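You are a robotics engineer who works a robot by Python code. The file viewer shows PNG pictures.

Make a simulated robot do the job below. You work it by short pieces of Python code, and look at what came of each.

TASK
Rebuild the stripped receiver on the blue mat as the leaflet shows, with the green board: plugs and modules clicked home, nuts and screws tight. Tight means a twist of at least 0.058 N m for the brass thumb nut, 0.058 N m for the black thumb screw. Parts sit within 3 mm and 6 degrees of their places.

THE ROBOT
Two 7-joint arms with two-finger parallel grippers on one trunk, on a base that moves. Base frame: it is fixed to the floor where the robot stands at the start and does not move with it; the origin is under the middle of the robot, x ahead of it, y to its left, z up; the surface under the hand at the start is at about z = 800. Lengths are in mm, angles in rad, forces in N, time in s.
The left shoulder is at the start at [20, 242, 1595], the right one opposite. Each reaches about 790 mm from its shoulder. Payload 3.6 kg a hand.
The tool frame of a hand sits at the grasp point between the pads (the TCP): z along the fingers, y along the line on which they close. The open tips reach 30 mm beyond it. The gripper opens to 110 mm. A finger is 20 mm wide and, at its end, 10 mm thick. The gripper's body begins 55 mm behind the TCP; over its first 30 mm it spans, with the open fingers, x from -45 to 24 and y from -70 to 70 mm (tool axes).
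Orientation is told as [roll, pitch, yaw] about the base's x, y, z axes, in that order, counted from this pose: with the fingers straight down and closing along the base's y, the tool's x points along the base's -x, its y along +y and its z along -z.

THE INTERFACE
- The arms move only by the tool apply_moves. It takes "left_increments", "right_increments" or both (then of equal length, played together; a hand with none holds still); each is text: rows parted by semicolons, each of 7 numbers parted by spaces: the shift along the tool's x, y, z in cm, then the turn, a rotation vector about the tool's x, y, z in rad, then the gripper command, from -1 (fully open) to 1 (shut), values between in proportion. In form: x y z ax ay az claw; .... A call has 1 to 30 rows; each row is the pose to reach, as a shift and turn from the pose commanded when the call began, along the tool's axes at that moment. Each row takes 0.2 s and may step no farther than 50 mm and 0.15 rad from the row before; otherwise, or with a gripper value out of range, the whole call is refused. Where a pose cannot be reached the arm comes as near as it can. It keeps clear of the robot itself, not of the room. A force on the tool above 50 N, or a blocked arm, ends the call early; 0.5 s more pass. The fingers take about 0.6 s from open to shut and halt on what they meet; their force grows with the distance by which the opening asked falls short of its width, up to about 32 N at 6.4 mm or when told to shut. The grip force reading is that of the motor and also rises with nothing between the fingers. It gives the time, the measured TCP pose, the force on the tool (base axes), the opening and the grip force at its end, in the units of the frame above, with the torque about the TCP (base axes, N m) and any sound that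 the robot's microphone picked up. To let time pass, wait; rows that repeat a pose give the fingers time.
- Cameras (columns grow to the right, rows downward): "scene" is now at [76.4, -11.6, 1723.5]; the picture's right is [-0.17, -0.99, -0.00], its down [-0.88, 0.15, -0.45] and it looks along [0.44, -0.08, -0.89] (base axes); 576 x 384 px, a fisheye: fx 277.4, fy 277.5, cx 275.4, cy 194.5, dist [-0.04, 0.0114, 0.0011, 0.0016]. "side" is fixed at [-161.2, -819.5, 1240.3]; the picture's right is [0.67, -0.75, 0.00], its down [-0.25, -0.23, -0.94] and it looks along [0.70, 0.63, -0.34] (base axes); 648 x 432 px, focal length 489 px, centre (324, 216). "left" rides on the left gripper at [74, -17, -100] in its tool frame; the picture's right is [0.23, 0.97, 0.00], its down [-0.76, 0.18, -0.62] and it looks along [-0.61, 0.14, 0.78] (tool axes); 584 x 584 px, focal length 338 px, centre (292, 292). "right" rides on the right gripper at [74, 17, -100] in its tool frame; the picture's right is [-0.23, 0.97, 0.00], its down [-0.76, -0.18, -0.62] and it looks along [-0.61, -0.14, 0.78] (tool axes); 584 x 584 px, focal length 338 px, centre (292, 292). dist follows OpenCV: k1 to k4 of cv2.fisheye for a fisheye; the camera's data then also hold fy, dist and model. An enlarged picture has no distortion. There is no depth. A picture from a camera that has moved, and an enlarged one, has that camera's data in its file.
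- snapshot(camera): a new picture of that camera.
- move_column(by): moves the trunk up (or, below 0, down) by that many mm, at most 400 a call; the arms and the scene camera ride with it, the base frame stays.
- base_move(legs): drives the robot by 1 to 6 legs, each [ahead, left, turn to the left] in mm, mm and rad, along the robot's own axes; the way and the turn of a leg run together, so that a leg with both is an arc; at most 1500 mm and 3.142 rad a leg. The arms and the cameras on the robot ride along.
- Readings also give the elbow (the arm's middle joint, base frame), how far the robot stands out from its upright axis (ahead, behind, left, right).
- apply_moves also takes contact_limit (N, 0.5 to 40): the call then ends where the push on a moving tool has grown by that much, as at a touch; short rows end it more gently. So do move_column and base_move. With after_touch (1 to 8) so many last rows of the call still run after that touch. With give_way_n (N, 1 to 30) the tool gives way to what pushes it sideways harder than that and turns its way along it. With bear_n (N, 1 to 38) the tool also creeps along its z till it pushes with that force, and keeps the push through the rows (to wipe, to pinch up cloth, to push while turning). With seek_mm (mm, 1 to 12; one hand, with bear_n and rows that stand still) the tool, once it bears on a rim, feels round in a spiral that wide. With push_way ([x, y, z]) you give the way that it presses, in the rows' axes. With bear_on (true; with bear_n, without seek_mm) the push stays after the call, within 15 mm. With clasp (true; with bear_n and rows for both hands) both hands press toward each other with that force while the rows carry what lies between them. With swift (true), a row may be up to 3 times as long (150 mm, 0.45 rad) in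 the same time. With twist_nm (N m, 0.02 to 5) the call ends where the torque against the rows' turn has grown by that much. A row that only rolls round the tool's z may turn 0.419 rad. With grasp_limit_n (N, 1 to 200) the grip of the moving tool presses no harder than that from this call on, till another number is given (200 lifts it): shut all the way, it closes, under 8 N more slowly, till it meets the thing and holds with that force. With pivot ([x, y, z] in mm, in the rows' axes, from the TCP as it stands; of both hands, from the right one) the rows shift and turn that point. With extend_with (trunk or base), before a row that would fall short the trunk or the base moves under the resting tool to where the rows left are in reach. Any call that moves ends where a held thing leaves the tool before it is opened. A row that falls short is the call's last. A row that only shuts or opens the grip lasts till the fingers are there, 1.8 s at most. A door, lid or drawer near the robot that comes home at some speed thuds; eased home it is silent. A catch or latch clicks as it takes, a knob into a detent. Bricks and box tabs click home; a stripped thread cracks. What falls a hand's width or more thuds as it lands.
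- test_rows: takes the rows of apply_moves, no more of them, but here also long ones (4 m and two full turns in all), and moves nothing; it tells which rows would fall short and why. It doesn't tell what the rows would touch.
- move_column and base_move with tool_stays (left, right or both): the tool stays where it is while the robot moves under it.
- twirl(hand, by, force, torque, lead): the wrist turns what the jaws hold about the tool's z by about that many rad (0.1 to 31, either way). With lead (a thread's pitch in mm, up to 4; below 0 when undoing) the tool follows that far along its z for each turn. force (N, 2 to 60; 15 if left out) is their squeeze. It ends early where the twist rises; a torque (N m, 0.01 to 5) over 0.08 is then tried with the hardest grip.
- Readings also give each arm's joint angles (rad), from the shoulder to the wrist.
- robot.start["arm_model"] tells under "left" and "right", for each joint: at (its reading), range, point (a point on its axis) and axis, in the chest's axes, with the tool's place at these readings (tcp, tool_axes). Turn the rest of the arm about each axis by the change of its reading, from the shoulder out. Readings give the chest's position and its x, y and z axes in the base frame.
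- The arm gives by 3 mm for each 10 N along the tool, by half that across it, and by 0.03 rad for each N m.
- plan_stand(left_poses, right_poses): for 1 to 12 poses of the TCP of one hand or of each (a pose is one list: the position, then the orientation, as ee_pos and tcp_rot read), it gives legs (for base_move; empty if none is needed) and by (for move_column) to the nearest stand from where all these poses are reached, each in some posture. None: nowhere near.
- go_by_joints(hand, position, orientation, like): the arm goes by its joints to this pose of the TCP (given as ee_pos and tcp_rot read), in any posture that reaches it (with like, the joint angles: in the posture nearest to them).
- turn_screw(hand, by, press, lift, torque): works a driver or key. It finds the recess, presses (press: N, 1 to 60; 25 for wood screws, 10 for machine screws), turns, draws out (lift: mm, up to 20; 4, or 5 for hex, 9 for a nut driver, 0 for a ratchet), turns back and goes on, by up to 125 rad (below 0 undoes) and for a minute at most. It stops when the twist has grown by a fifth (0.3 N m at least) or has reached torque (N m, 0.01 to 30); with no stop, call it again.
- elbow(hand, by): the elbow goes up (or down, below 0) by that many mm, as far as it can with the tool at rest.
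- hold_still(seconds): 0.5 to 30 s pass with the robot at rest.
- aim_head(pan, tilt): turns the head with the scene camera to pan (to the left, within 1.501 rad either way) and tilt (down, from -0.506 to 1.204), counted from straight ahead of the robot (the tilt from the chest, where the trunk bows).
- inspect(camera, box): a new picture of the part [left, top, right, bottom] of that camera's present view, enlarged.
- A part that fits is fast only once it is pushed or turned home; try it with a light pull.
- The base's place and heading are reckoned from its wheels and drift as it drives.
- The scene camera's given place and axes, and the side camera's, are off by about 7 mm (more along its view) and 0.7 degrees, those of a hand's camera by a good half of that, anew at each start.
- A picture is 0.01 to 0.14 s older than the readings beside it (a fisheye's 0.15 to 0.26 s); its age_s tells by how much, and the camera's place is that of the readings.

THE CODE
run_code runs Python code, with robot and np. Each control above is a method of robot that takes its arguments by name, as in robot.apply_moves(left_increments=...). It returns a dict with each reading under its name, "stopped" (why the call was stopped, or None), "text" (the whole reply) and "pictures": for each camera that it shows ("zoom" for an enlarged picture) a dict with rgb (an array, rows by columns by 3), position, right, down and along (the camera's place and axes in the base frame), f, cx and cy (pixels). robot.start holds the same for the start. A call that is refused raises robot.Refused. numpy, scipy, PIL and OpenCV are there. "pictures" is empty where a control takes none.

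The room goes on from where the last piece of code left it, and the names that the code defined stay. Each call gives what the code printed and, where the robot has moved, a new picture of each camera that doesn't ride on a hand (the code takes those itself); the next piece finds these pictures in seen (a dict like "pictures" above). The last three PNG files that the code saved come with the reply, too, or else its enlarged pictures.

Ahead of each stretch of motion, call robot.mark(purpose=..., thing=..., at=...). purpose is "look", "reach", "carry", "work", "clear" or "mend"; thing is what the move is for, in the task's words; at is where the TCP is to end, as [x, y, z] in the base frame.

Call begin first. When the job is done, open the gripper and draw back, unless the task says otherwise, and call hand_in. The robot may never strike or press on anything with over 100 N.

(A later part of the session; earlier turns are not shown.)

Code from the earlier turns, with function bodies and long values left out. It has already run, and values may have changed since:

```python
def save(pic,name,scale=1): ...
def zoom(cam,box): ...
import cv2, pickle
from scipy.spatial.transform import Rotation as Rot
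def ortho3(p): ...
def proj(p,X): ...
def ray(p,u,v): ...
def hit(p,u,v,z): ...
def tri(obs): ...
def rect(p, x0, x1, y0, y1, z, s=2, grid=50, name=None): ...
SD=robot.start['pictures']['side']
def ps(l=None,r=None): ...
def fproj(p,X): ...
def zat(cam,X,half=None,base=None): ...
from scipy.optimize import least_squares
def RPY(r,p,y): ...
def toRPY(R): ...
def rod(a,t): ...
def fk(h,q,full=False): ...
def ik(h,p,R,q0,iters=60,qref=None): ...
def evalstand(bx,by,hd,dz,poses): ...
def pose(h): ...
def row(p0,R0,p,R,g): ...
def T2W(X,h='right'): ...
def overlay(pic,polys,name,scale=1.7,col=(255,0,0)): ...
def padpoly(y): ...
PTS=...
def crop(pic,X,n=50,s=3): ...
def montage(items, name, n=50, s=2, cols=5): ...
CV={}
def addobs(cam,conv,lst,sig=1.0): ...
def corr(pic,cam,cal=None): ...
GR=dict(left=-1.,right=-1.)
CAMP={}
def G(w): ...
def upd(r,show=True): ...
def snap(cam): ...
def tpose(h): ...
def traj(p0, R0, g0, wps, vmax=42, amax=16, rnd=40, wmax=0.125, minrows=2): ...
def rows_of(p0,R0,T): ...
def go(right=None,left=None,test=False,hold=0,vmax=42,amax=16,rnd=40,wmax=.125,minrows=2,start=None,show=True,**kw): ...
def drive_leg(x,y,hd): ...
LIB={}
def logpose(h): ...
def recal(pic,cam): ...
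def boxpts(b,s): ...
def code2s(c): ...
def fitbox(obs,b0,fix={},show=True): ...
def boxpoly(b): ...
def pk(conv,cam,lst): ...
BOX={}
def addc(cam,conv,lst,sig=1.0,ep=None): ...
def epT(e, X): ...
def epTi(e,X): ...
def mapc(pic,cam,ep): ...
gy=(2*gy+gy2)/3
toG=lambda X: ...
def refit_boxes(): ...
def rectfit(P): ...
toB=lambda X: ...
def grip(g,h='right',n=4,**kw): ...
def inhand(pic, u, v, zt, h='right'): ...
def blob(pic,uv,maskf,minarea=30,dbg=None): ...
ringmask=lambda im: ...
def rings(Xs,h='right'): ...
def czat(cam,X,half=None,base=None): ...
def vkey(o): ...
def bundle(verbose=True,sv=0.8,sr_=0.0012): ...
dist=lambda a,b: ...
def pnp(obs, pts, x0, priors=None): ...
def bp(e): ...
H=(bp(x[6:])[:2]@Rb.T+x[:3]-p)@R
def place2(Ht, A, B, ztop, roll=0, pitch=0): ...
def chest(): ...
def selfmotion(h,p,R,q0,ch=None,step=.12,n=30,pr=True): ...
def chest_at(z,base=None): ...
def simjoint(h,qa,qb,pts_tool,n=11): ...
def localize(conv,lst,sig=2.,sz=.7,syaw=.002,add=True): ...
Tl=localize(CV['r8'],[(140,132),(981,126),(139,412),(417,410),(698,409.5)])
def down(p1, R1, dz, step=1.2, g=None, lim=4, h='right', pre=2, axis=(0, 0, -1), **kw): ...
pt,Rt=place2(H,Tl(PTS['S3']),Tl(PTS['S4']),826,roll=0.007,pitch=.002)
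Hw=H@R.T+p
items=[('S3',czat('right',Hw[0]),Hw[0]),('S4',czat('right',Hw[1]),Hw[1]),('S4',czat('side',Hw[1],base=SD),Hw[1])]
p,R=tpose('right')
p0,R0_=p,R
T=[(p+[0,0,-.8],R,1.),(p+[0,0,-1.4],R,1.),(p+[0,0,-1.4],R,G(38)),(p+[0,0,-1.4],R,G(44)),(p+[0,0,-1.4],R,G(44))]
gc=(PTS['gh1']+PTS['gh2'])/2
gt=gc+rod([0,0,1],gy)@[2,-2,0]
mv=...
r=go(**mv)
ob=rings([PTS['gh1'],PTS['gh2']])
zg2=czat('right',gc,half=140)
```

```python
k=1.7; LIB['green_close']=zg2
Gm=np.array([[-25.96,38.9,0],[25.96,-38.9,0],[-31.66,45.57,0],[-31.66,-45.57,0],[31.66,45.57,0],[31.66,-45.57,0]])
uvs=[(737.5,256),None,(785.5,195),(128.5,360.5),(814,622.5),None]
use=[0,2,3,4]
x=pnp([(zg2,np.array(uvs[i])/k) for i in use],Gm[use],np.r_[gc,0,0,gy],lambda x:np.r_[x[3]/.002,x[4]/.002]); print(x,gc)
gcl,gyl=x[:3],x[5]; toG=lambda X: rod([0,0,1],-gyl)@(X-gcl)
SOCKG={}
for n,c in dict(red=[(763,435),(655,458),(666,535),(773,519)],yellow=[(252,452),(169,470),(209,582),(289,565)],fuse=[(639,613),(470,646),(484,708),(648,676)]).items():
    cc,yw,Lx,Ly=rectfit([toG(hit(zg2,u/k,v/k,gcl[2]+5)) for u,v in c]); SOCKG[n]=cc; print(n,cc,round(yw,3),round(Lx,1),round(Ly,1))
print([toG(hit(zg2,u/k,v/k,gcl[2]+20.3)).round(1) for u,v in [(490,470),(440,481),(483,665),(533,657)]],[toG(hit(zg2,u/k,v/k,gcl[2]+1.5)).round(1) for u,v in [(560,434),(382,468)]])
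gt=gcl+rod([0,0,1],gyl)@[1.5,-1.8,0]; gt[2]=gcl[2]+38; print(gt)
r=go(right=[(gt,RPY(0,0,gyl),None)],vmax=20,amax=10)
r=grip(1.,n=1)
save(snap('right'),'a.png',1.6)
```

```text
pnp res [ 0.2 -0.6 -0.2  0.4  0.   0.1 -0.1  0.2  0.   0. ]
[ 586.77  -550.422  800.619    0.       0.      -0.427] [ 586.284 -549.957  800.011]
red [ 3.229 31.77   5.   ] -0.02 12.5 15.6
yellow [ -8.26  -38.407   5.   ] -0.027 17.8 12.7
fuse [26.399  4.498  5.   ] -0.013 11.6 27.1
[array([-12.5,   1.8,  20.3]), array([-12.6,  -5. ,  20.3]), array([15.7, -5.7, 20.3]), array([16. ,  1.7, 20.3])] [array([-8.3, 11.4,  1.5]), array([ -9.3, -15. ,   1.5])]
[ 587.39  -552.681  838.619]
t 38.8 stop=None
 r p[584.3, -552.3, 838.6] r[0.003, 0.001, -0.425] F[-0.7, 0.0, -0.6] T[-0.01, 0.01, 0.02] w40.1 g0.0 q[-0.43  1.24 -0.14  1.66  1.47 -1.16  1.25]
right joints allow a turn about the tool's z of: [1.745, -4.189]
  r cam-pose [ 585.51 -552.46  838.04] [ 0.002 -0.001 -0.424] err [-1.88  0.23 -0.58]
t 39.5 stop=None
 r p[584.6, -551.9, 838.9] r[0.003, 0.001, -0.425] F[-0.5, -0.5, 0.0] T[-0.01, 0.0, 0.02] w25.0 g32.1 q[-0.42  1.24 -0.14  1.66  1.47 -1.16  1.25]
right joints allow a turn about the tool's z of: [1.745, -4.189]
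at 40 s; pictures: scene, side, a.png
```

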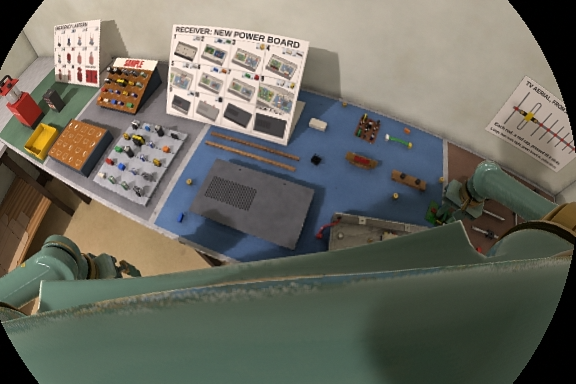

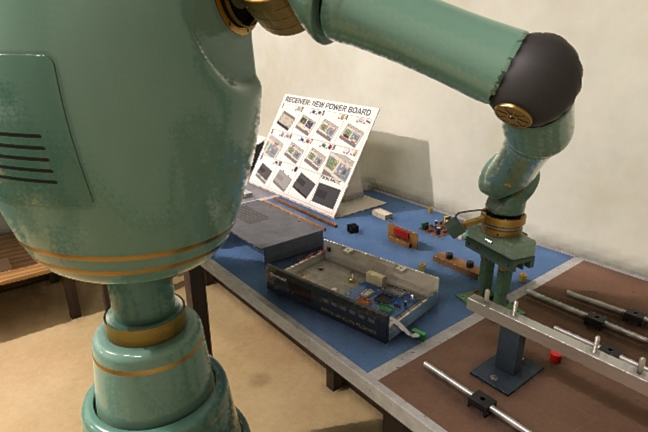

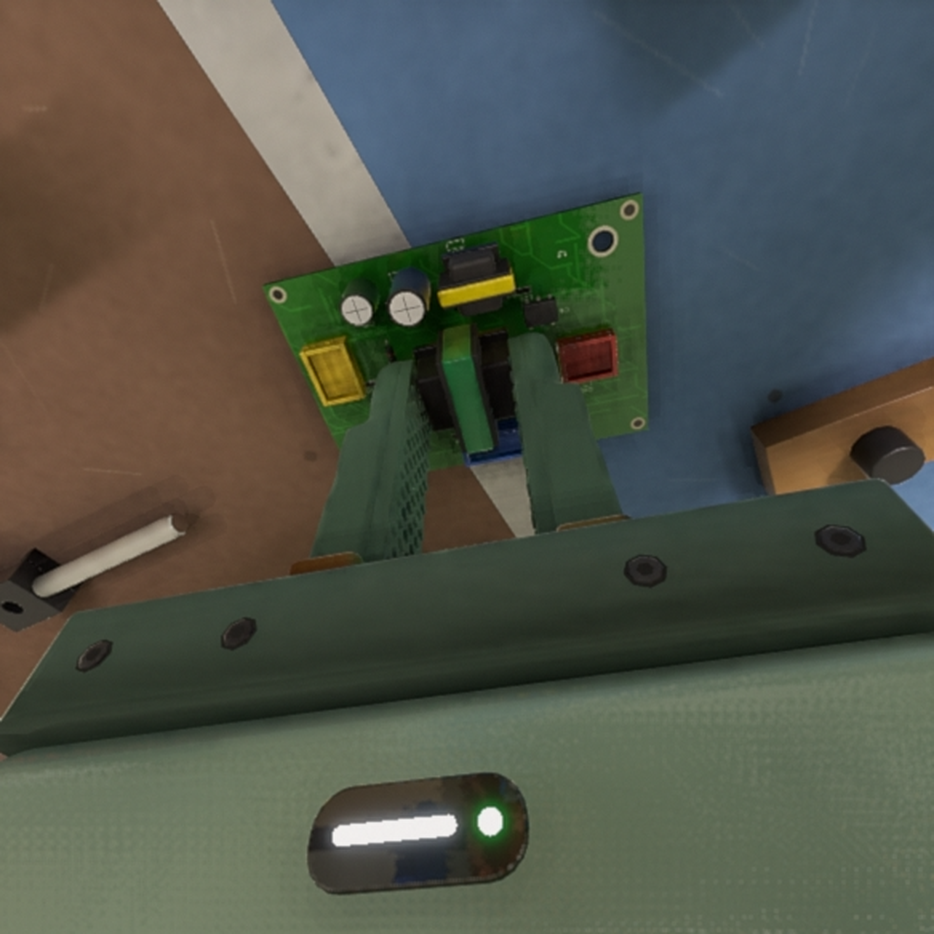

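```python
p,R=tpose('right')
ob=rings(Gm[use]@rod([0,0,1],gyl).T+gcl)
x=pnp(ob,Gm[use],np.r_[gcl,0,0,gyl],lambda x:np.r_[x[3]/.002,x[4]/.002]); print(x)
Rg=Rot.from_rotvec(x[3:6]).as_matrix(); Gtool=(Gm@Rg.T+x[:3]-p)@R; print(Gtool)
H=Gtool[:2]
pt,Rt=place2(H,PTS['S1'],PTS['S2'],827.5,roll=toRPY(R)[0],pitch=toRPY(R)[1]); print(pt,toRPY(Rt))
robot.mark(purpose='carry',thing='green board',at=[float(pt[0]),float(pt[1]),851])
mv=dict(right=[([p[0],p[1],905],None,None),([pt[0]+20,pt[1]-60,912],Rt,None),([pt[0],pt[1],905],Rt,None),(pt,None,None)],rnd=24,vmax=36,amax=10)
go(**mv,test=True)
```

```text
ring [-0.7 -9.7] [103.1 121.5] 0.999
  ring [  0.5 -13.3] [62.4 76.2] 0.998
  ring [ -5.6 -11. ] [54.2 67.4] 0.999
  ring [ 0.  -6.8] [41.4 55. ] 0.998
  pnp res [ 0.4 -1.6 -0.2  1.1  0.   0.3 -0.3  0.3  0.2  0.1]
[ 586.022 -550.093  800.756    0.       0.      -0.427]
[[ 26.494  40.779  37.634]
 [-25.143 -37.209  37.557]
 [ 32.169  47.47   37.639]
 [ 32.501 -43.669  37.469]
 [-31.15   47.239  37.723]
 [-30.819 -43.9    37.552]]
[ 459.532 -289.578  865.093] [ 0.002 -0.001  0.008]
14 rows: every row is in reach
at 40 s; pictures: scene, side, 335_zoom.png, 336_zoom.png, 337_zoom.png
```

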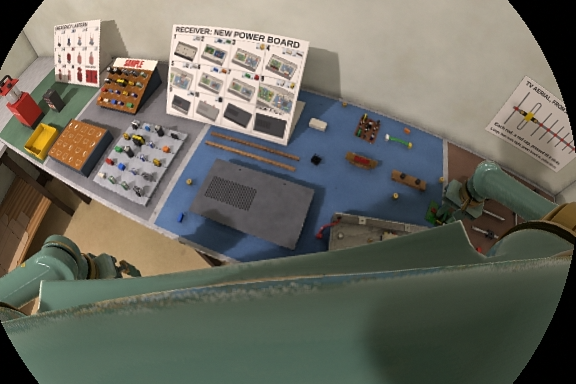

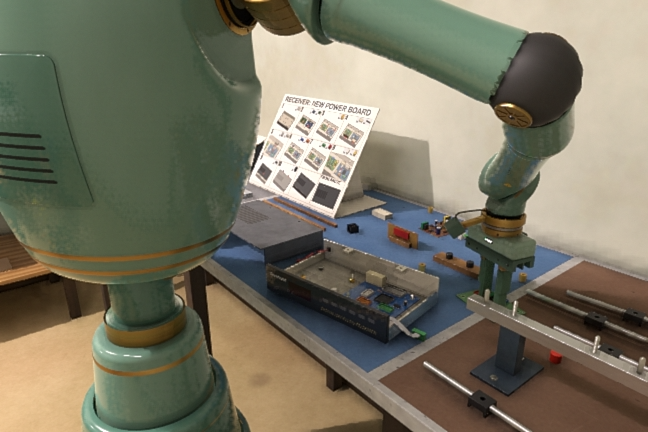

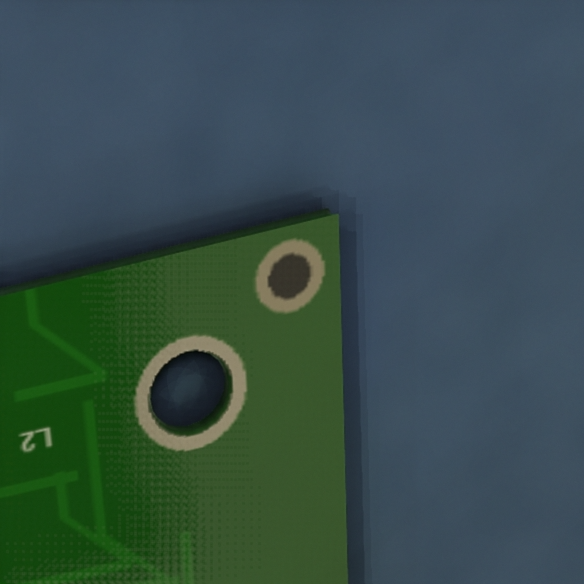

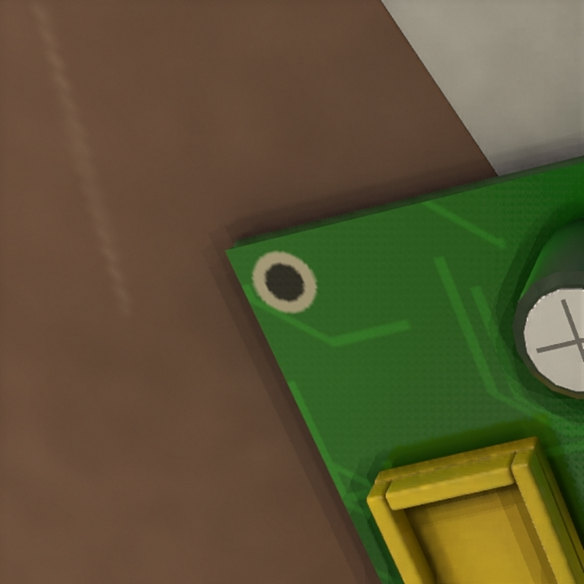

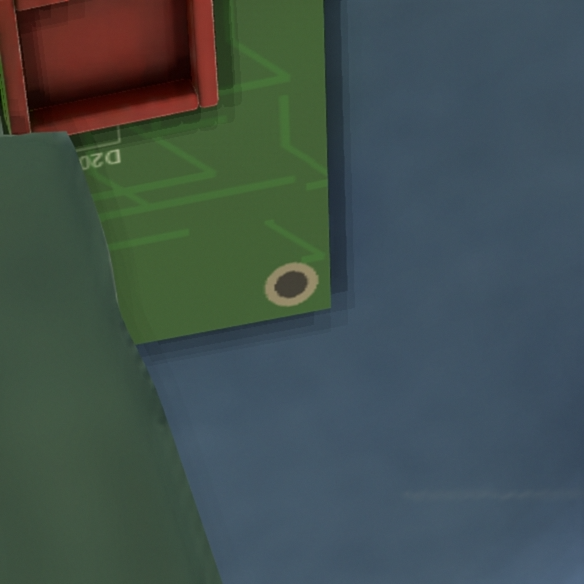

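```python
r=go(**mv); print(r['right_elbow'])
logpose('right'); p,R=tpose('right'); Hw=H@R.T+p; print(Hw,PTS['S1'],PTS['S2'])
items=[('S1',czat('right',Hw[0]),PTS['S1']),('S2',czat('side',Hw[1],base=SD),PTS['S2'])]+[(n,czat('right',PTS[n]),PTS[n]) for n in ['S3','S4','tabR','tabL']]
CV['r9']=montage(items,'b.png',n=150,s=1,cols=3)
overlay(items[1][1],[[Hw[1]],[PTS['S2']],[Hw[0]],[PTS['S1']]],'a.png',1.6)
save(CAMP['right'],'c.png',1.6)
```

```text
t 42.8 stop=None
 r p[459.4, -287.1, 865.3] r[0.001, -0.002, 0.001] F[-0.5, 0.0, -0.3] T[0.05, 0.01, -0.01] w25.0 g32.5 q[-0.05  0.8  -0.67  2.26  1.14 -1.94  1.89]
right joints allow a turn about the tool's z of: [1.745, -5.061]
  r cam-pose [ 460.29 -288.77  865.9 ] [ 0.002 -0.003  0.005] err [0.76 0.81 0.81]
[357.7, -559.4, 1075.8]
[[ 433.712 -248.064  828.25 ]
 [ 485.741 -325.791  828.365]] [ 432.778 -248.946  821.919] [ 484.992 -326.488  822.054]
at 43 s; pictures: scene, side, b.png, a.png, c.png
```

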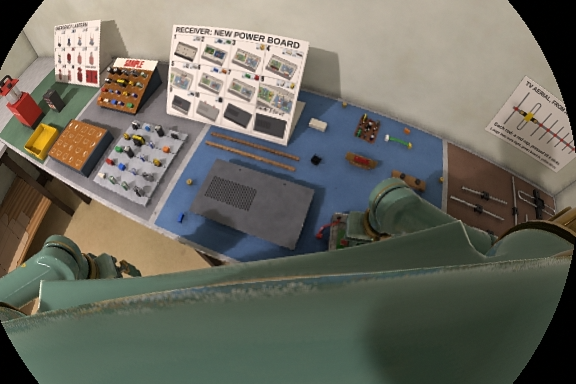

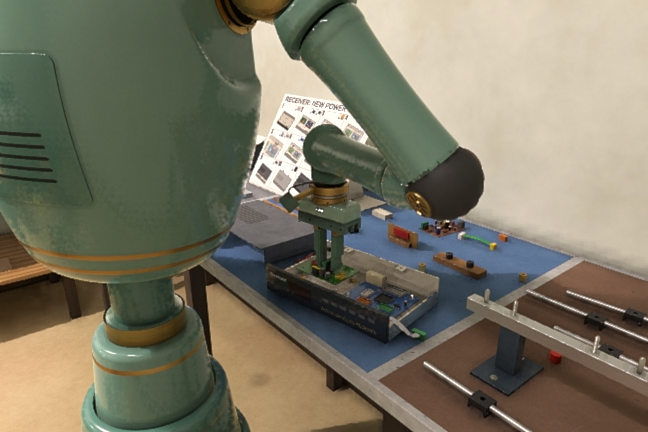

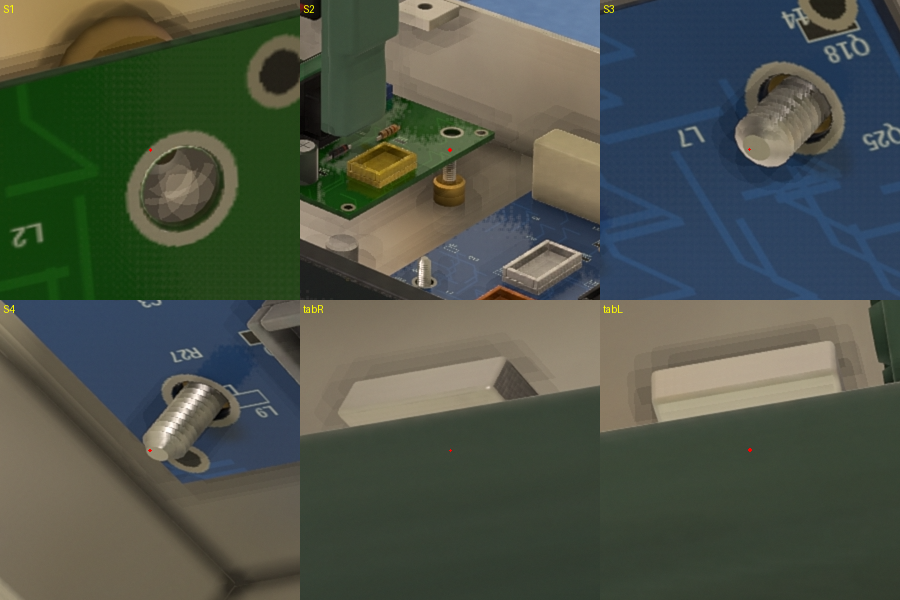

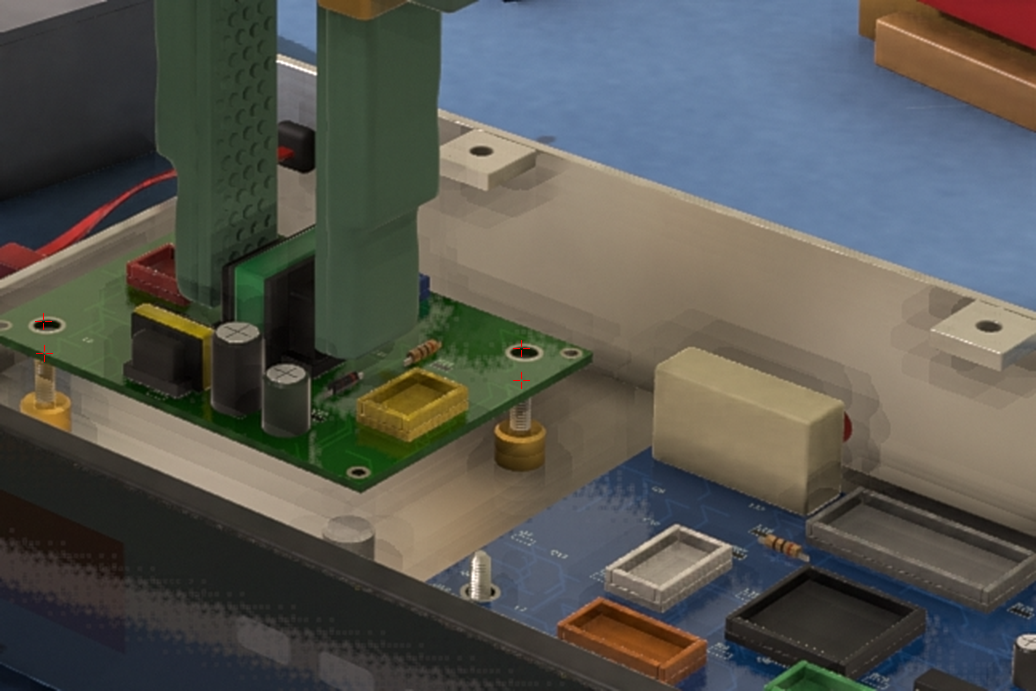

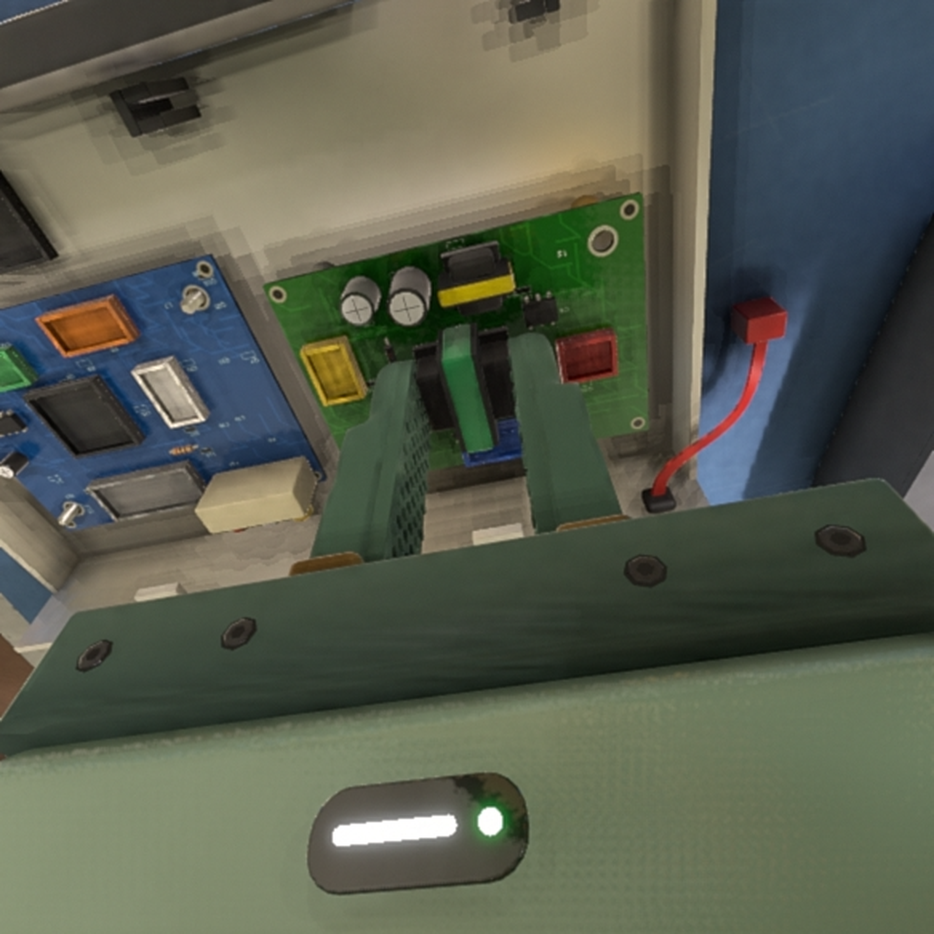

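```python
LIB['r9_gR']=mapc(zoom('right',[50,15,148,113]),'right',1); LIB['r9_gL']=mapc(zoom('right',[285,0,383,98]),'right',1); LIB['r9_rplug']=czat('right',np.r_[BOX['rplug'][:2],806]); LIB['r9_all']=mapc(CAMP['right'],'right',1)
Tl=localize(CV['r9'],[(758.5,150.5),(159,454)])
T9=Tl
print(proj(items[0][1],Tl(PTS['S1']))-proj(items[0][1],PTS['S1']))
pt,Rt=place2(H,Tl(PTS['S1']),Tl(PTS['S2']),826.5,roll=0.002,pitch=-.001); print(pt,toRPY(Rt))
r=down(pt,Rt,13.8,step=1.3,lim=4)
p,R=tpose('right'); Hw=H@R.T+p; print(Hw)
items=[('S1',czat('right',Hw[0]),Hw[0]),('S2',czat('side',Hw[1],base=SD),Hw[1])]
montage(items,'b.png',n=180,s=1,cols=2)
```

```text
local shift [0.259 0.809 0.249 0.001] res [ 0.6  0.6 -0.8 -1. ]
[12.006 -1.09 ]
[ 459.631 -288.764  864.093] [ 0.002 -0.001  0.009]
t 45.9 stop=stopped in row 13 (right hand): the force on the tool changed by as much as was asked; the commanded pose now lies on the row's line, as far along as the tool got
 r p[459.9, -288.8, 850.4] r[0.001, -0.002, 0.003] F[0.4, 0.2, 0.9] T[0.02, 0.06, 0.0] w25.0 g31.8 q[-0.06  0.79 -0.68  2.22  1.1  -1.89  1.85]
right joints allow a turn about the tool's z of: [1.92, -5.061] | stopped in row 13 (right hand): the force on the tool changed by as much as was asked; the commanded pose now lies on the row's line, as far along as the tool got
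  now [ 459.21 -289.03  852.41] [0.001 0.001 0.006] moved [ -1.08  -0.26 -13.49]
[[ 432.448 -248.364  814.856]
 [ 484.545 -326.045  814.788]]
at 46 s; pictures: scene, side, b.png
```

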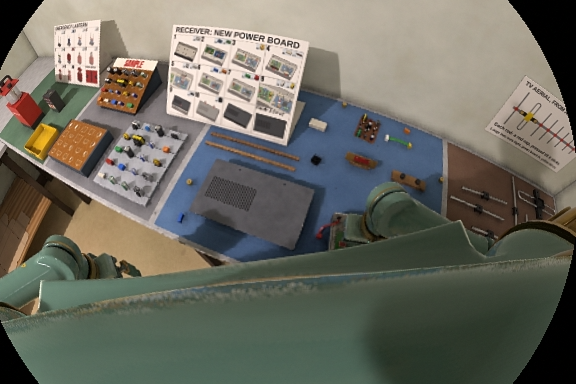

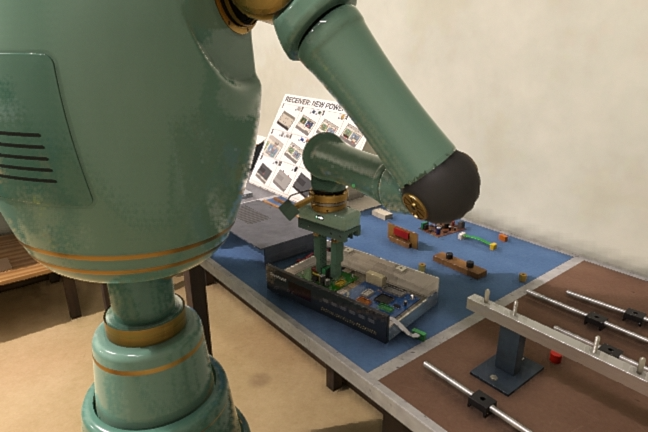

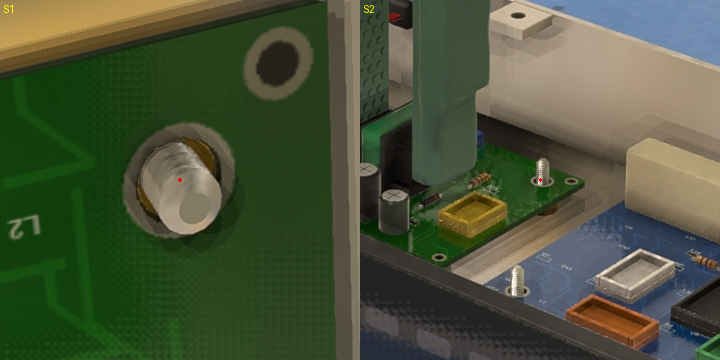

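```python
def release(w,dz=0.,h='right',n=2):
    p,R=tpose(h); q=p+[0,0,dz]
    T=([(q,R,GR[h])] if dz else [])+[(q,R,G(w))]*n
    r=robot.apply_moves(**{h+'_increments':rows_of(p,R,T)}); GR[h]=G(w); return upd(r)
robot.mark(purpose='clear',thing='green board',at=[459,-289,900])
release(34,dz=-.7)
robot.mark(purpose='reach',thing='brass thumb nut',at=[621.4,-394,835.5])
p,R=tpose('right'); nA=PTS['nutA']
mv=dict(right=[([p[0],p[1],903],None,None),([nA[0]-15,nA[1]+10,900],RPY(0,0,.4),G(28)),([nA[0],nA[1],858],None,None)],rnd=26,vmax=40,amax=13)
r=go(**mv); print(r['right_elbow'])
logpose('right')
zn=czat('right',nA); overlay(zn,[[nA]],'a.png',1.5)
zs=czat('side',[460,-290,815],base=SD); save(zs,'b.png',1.5); LIB['sd_green_in']=zs
zs2=czat('side',[470,-430,815],base=SD); save(zs2,'c.png',1.5); LIB['sd_blue_in']=zs2
```

```text
t 46.6 stop=None
 r p[460.1, -288.7, 850.0] r[0.001, 0.0, 0.003] F[0.5, 0.4, 0.2] T[0.03, 0.01, 0.0] w34.1 g0.1 q[-0.06  0.79 -0.68  2.21  1.1  -1.89  1.85]
right joints allow a turn about the tool's z of: [1.92, -5.061]
t 48.9 stop=None
 r p[622.0, -393.0, 858.3] r[0.001, 0.004, 0.404] F[-0.2, 0.0, 0.2] T[-0.02, 0.02, -0.01] w27.9 g0.1 q[ 0.13  0.95 -0.45  1.78  1.39 -1.68  0.9 ]
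right joints allow a turn about the tool's z of: [2.793, -3.84]
  r cam-pose [ 622.73 -392.63  857.79] [0.003 0.002 0.404] err [ 1.19  1.49 -0.21]
[407.7, -576.0, 1119.7]
at 49 s; pictures: scene, side, a.png, b.png, c.png
```

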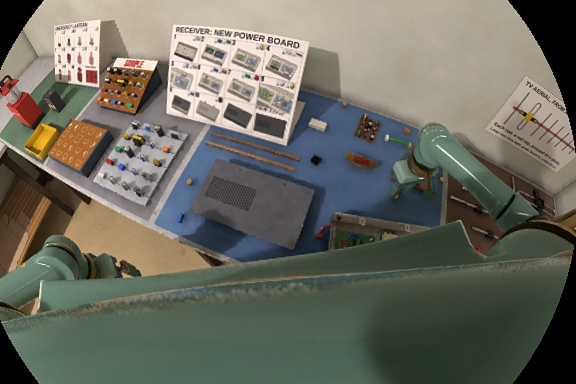

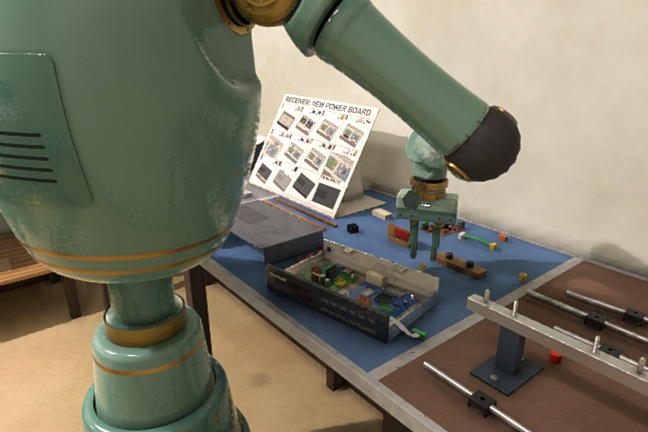

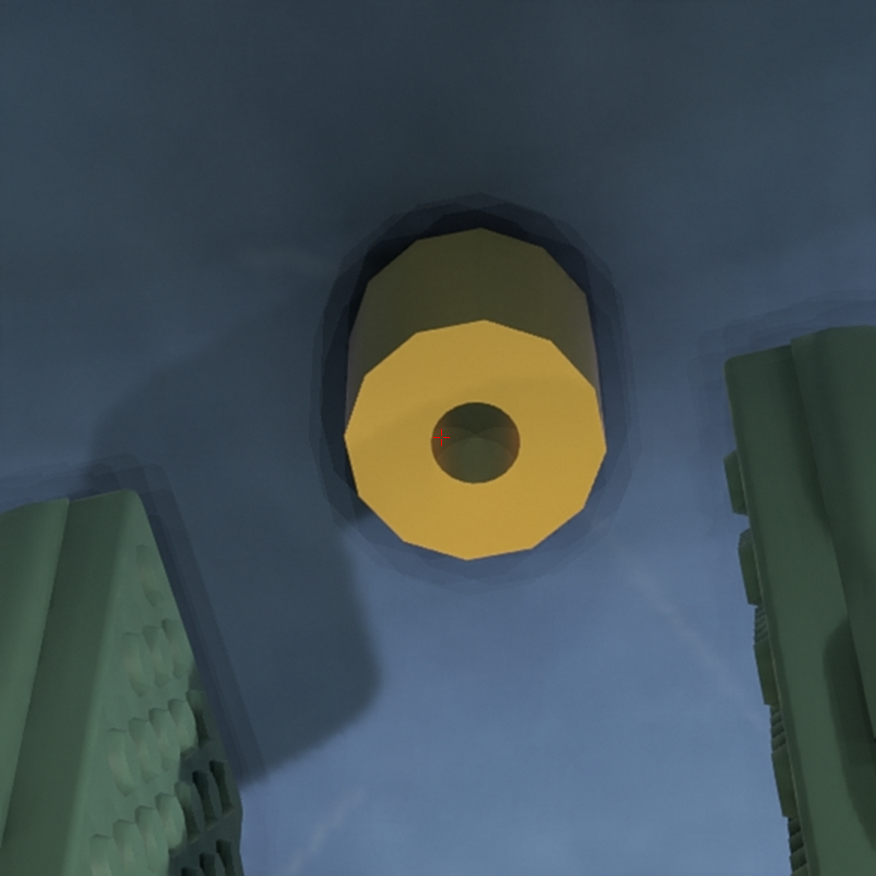

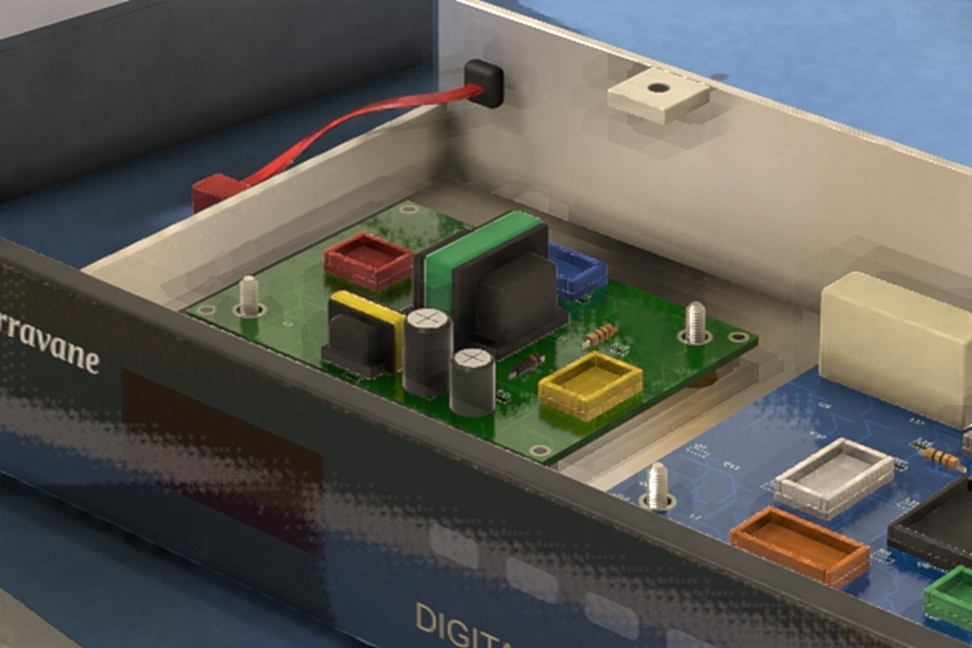

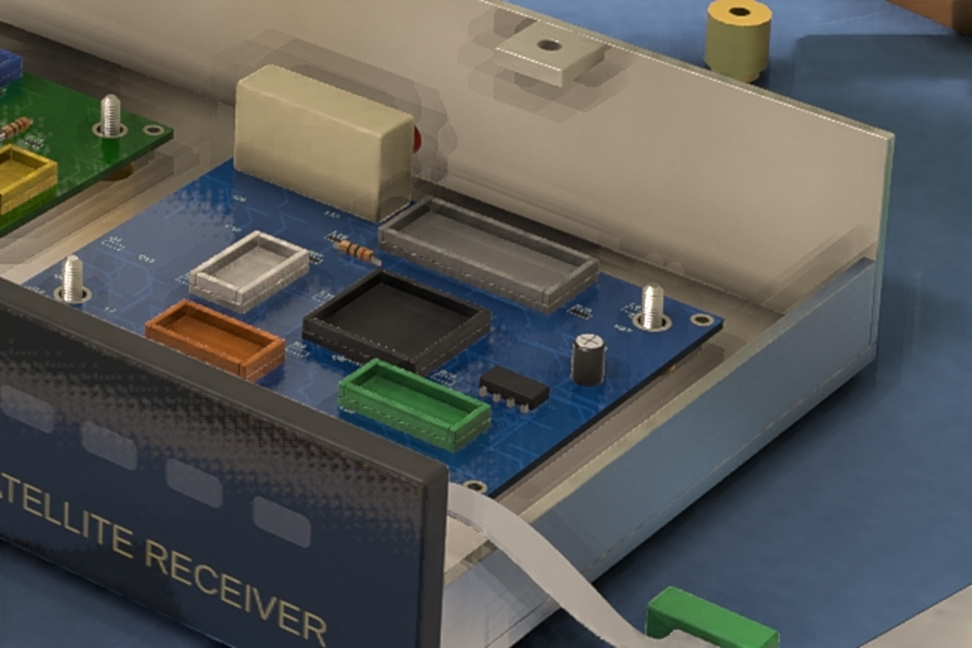

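```python
def nutfit(pic,uv0,ztop,show=False):
    im=np.asarray(pic['rgb']).astype(np.float32); im=cv2.GaussianBlur(im,(0,0),1.2)
    # top face: brightest yellow region
    y=(im[...,0]+im[...,1])/2-im[...,2]; u,v=int(uv0[0]),int(uv0[1])
    sub=im[max(0,v-130):v+130,max(0,u-130):u+130,0][y[max(0,v-130):v+130,max(0,u-130):u+130]>35]
    top=np.percentile(sub,85); m=((im[...,0]>top*.80)&(y>35)).astype(np.uint8)
    cs,hi=cv2.findContours(m,cv2.RETR_CCOMP,cv2.CHAIN_APPROX_NONE)
    i=max([i for i in range(len(cs)) if hi[0][i][3]<0],key=lambda i:cv2.contourArea(cs[i])/(1+(np.linalg.norm(cs[i].mean((0,1))-uv0)/60)**2))
    out=[]
    for c in [cs[i]]+[cs[j] for j in range(len(cs)) if hi[0][j][3]==i and len(cs[j])>40]:
        P=np.array([hit(pic,a+.5,b+.5,ztop)[:2] for a,b in c[:,0][::2]]); A=np.c_[2*P,np.ones(len(P))]; s=np.linalg.lstsq(A,(P**2).sum(1),rcond=None)[0]
        rad=np.sqrt(s[2]+s[0]**2+s[1]**2); out.append((np.r_[s[:2],ztop],2*rad,np.std(np.linalg.norm(P-s[:2],axis=1))))
    for o in out: print('  circle',o[0].round(2),'dia %.2f sd %.2f'%o[1:])
    return out
o=nutfit(zn,(317,295),812.9)
c=o[0][0]
cor=[hit(zn,u/1.5,v/1.5,812.9) for u,v in [(484,320),(551,340),(595,389),(606,452),(586,510),(534,548),(467,560),(403,542),(358,497),(344,435),(364,376),(416,332)]]
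ang=np.array([np.arctan2(*(q-c)[[1,0]]) for q in cor]); print([round(np.linalg.norm(q-c),2) for q in cor],((ang-np.pi/12)%(np.pi/6)).round(3))
r=go(right=[([c[0],c[1],836],RPY(0,0,.4),None)],vmax=16,amax=8)
p,R=tpose('right'); zn=czat('right',c); o=nutfit(zn,proj(zn,c),812.9); print('in tool',(o[0][0]-p)@R); overlay(zn,[[c]],'a.png',1.5)
```

```text
circle [ 621.4 -392.3  812.9] dia 13.49 sd 0.07
  circle [ 621.36 -392.32  812.9 ] dia 4.92 sd 0.03
[np.float64(7.01), np.float64(7.05), np.float64(7.0), np.float64(6.98), np.float64(7.17), np.float64(7.02), np.float64(6.98), np.float64(7.06), np.float64(7.08), np.float64(7.03), np.float64(7.05), np.float64(7.08)] [0.377 0.373 0.372 0.36  0.373 0.384 0.368 0.364 0.369 0.361 0.374 0.369]
t 50.0 stop=None
 r p[620.7, -394.2, 836.7] r[0.0, -0.006, 0.401] F[0.2, -0.7, 0.6] T[0.0, 0.01, 0.06] w27.9 g0.1 q[ 0.1   0.9  -0.44  1.73  1.32 -1.63  0.84]
right joints allow a turn about the tool's z of: [2.793, -3.84]
  r cam-pose [ 620.83 -393.14  836.44] [-0.001 -0.006  0.402] err [-0.57 -0.84  0.44]
  circle [ 621.11 -392.27  812.9 ] dia 13.48 sd 0.07
  circle [ 621.1  -392.29  812.9 ] dia 4.89 sd 0.02
in tool [-0.467  0.713 23.541]
at 50 s; pictures: scene, side, a.png
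```

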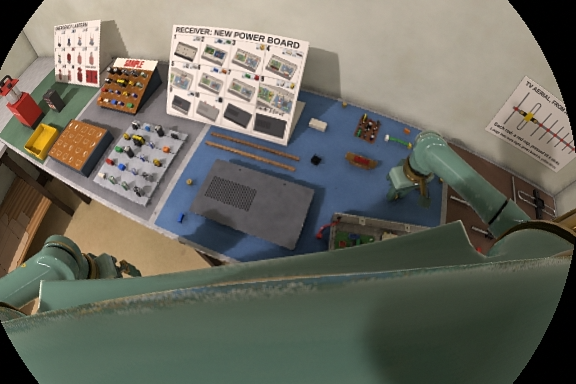

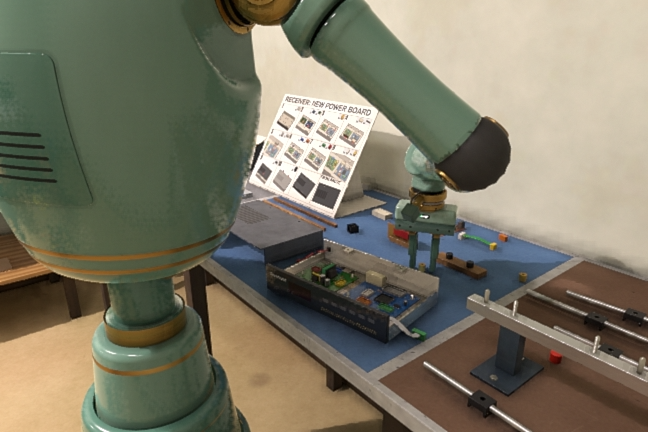

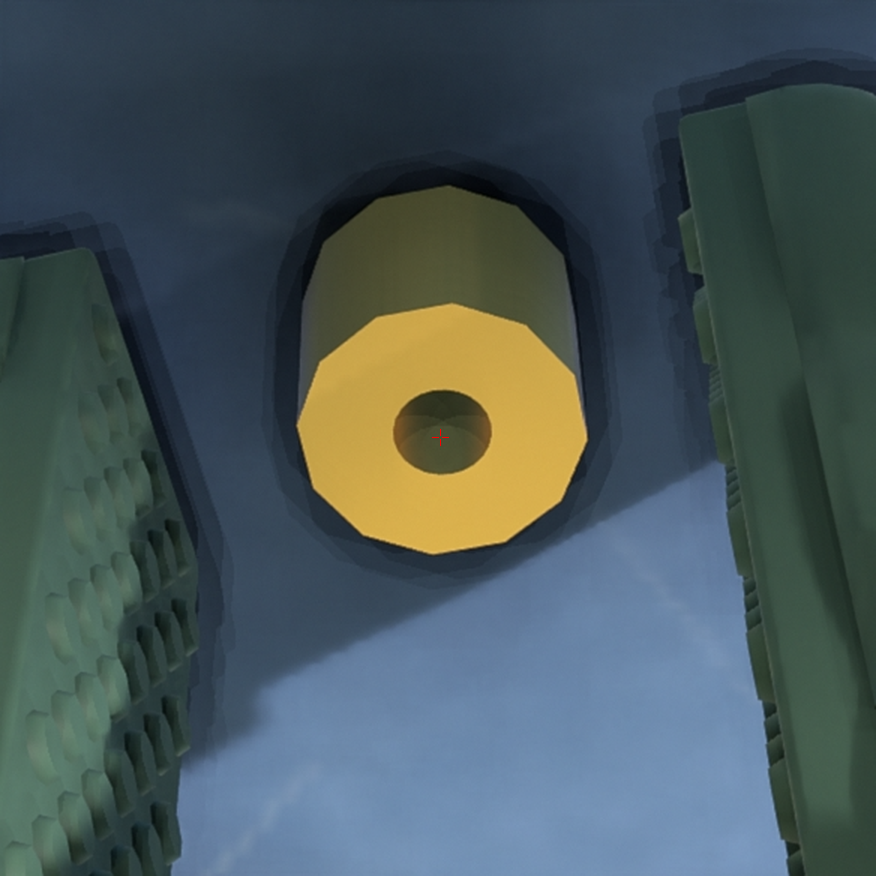

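```python
r=grip(1.,n=1)
def nut_inhand(z0=23.5):
    p,R=tpose('right'); X=p+R@[0,0,z0]; zn=czat('right',X); o=nutfit(zn,proj(zn,X),X[2])
    # depth from apparent size
    c=o[0][0]; cam=zn['position']; c=cam+(c-cam)*13.49/o[0][1]; t=(c-p)@R; print('  nut top in tool',t.round(2),'plain',((o[0][0]-p)@R).round(2)); return t,zn
Nt,zn=nut_inhand()
S=PTS['S3']; Rt=RPY(0,0,1.4); pt=S+[0,0,12+14.4]-Rt@Nt; print(pt)
robot.mark(purpose='carry',thing='brass thumb nut',at=[float(S[0]),float(S[1]),858])
p,R=tpose('right')
mv=dict(right=[([p[0],p[1],900],None,None),([500,-372,905],RPY(0,0,1.1),None),([pt[0],pt[1],900],Rt,None),(pt,None,None)],rnd=26,vmax=40,amax=13)
go(**mv,test=True)
r=go(**mv); print(r['right_elbow']); logpose('right')
Nt,zn=nut_inhand()
p,R=tpose('right'); zs=czat('right',S+[0,0,8]); overlay(zs,[[S],[p+R@Nt]],'a.png',1.5)
zd=czat('side',S+[0,0,8],base=SD); overlay(zd,[[S],[p+R@Nt],[p+R@(Nt+[0,0,14.4])]],'b.png',1.5)
```

```text
t 50.5 stop=None
 r p[620.9, -394.2, 836.3] r[0.0, -0.006, 0.401] F[-0.5, -0.2, 0.3] T[0.02, -0.01, 0.01] w12.4 g31.8 q[ 0.1   0.9  -0.44  1.73  1.32 -1.63  0.84]
right joints allow a turn about the tool's z of: [2.793, -3.84]
  circle [ 622.06 -392.97  812.53] dia 11.70 sd 1.16
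  circle [ 621.9  -393.14  812.53] dia 4.95 sd 0.02
  nut top in tool [-12.11  -2.62  42.72] plain [-0.81 -0.15 23.5 ]
[ 423.194 -374.018  890.792]
13 rows: every row is in reach
t 53.6 stop=None
 r p[421.3, -373.5, 888.9] r[-0.001, 0.001, 1.398] F[0.6, 0.3, -0.1] T[-0.03, 0.0, -0.05] w12.4 g31.8 q[-0.38  1.2  -0.53  2.44  1.02 -1.56  0.45]
right joints allow a turn about the tool's z of: [3.316, -3.491]
  r cam-pose [ 423.02 -371.55  891.22] [-0.002  0.     1.397] err [-0.17  2.46  0.43]
[357.6, -638.8, 1177.2]
  circle [ 422.44 -374.    867.72] dia 13.41 sd 2.88
  nut top in tool [ 2.07  0.1  24.27] plain [ 2.51  0.2  23.5 ]
at 54 s; pictures: scene, side, a.png, b.png
```

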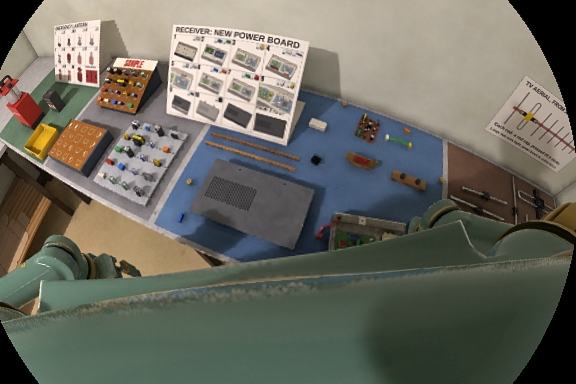

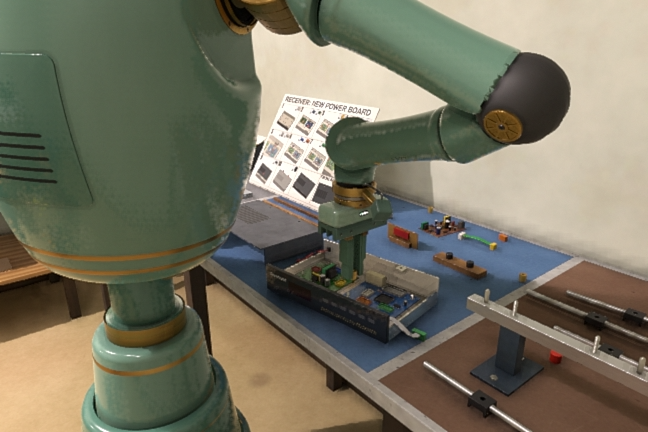

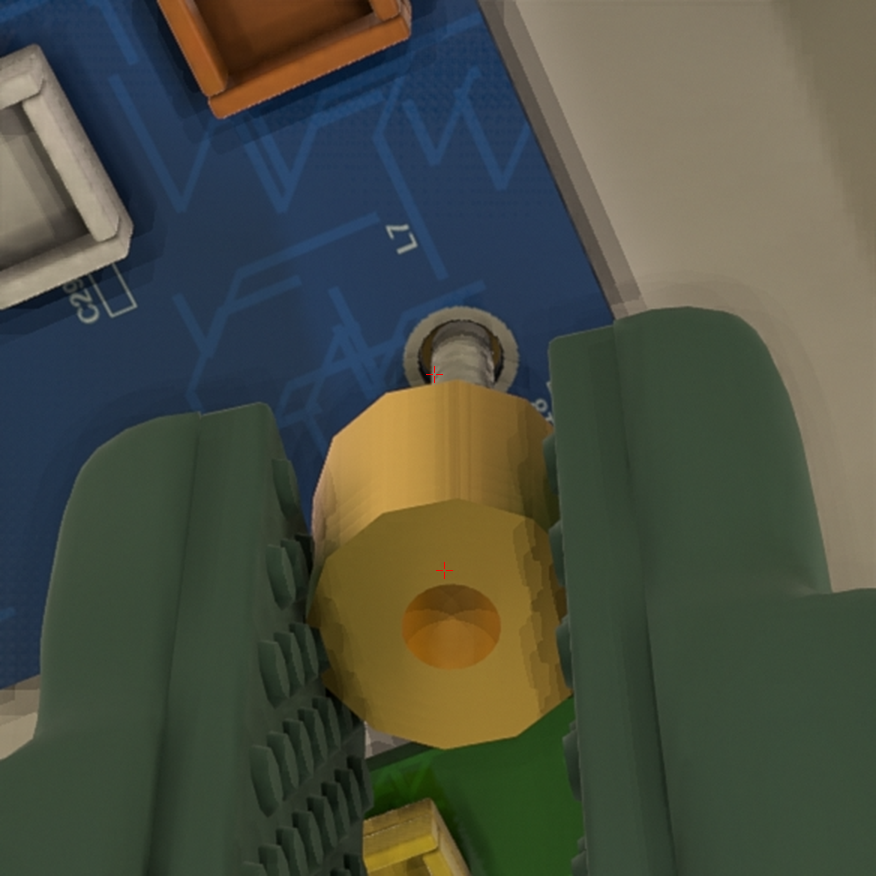

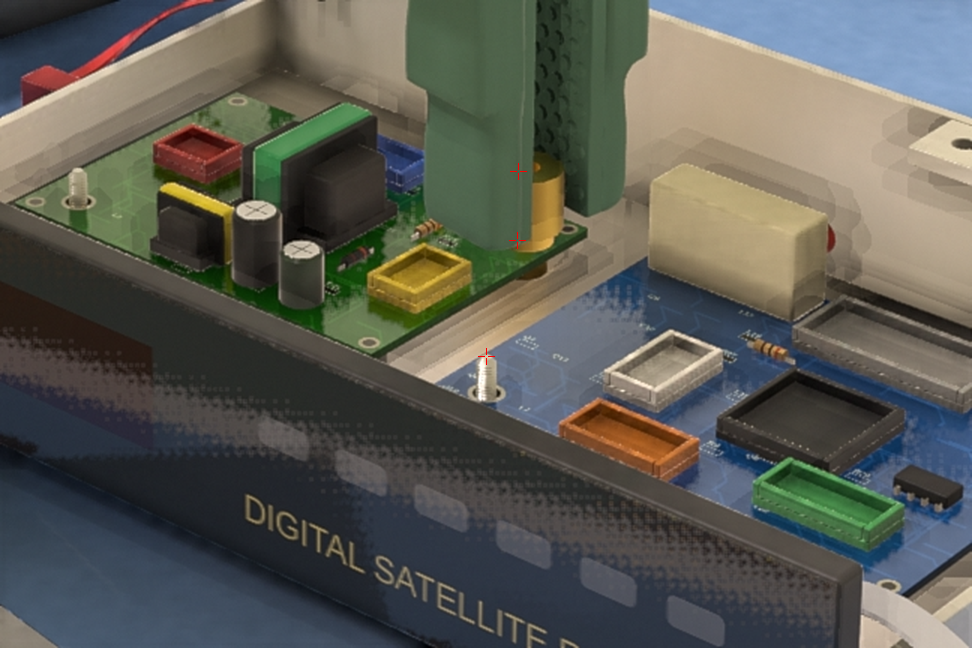

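```python
LIB['nutA_in']=zs
save(CAMP['right'],'a.png',1.6)
names=['S1','S2','S4','tabL','tabR']
CV['r10']=montage([(n,czat('right',PTS[n]),PTS[n]) for n in names],'b.png',n=170,s=1,cols=3)
zf5=zoom('right',[245,195,343,293]); save(zf5,'c.png',1.5)
```

```text
at 54 s; pictures: a.png, b.png, c.png
```

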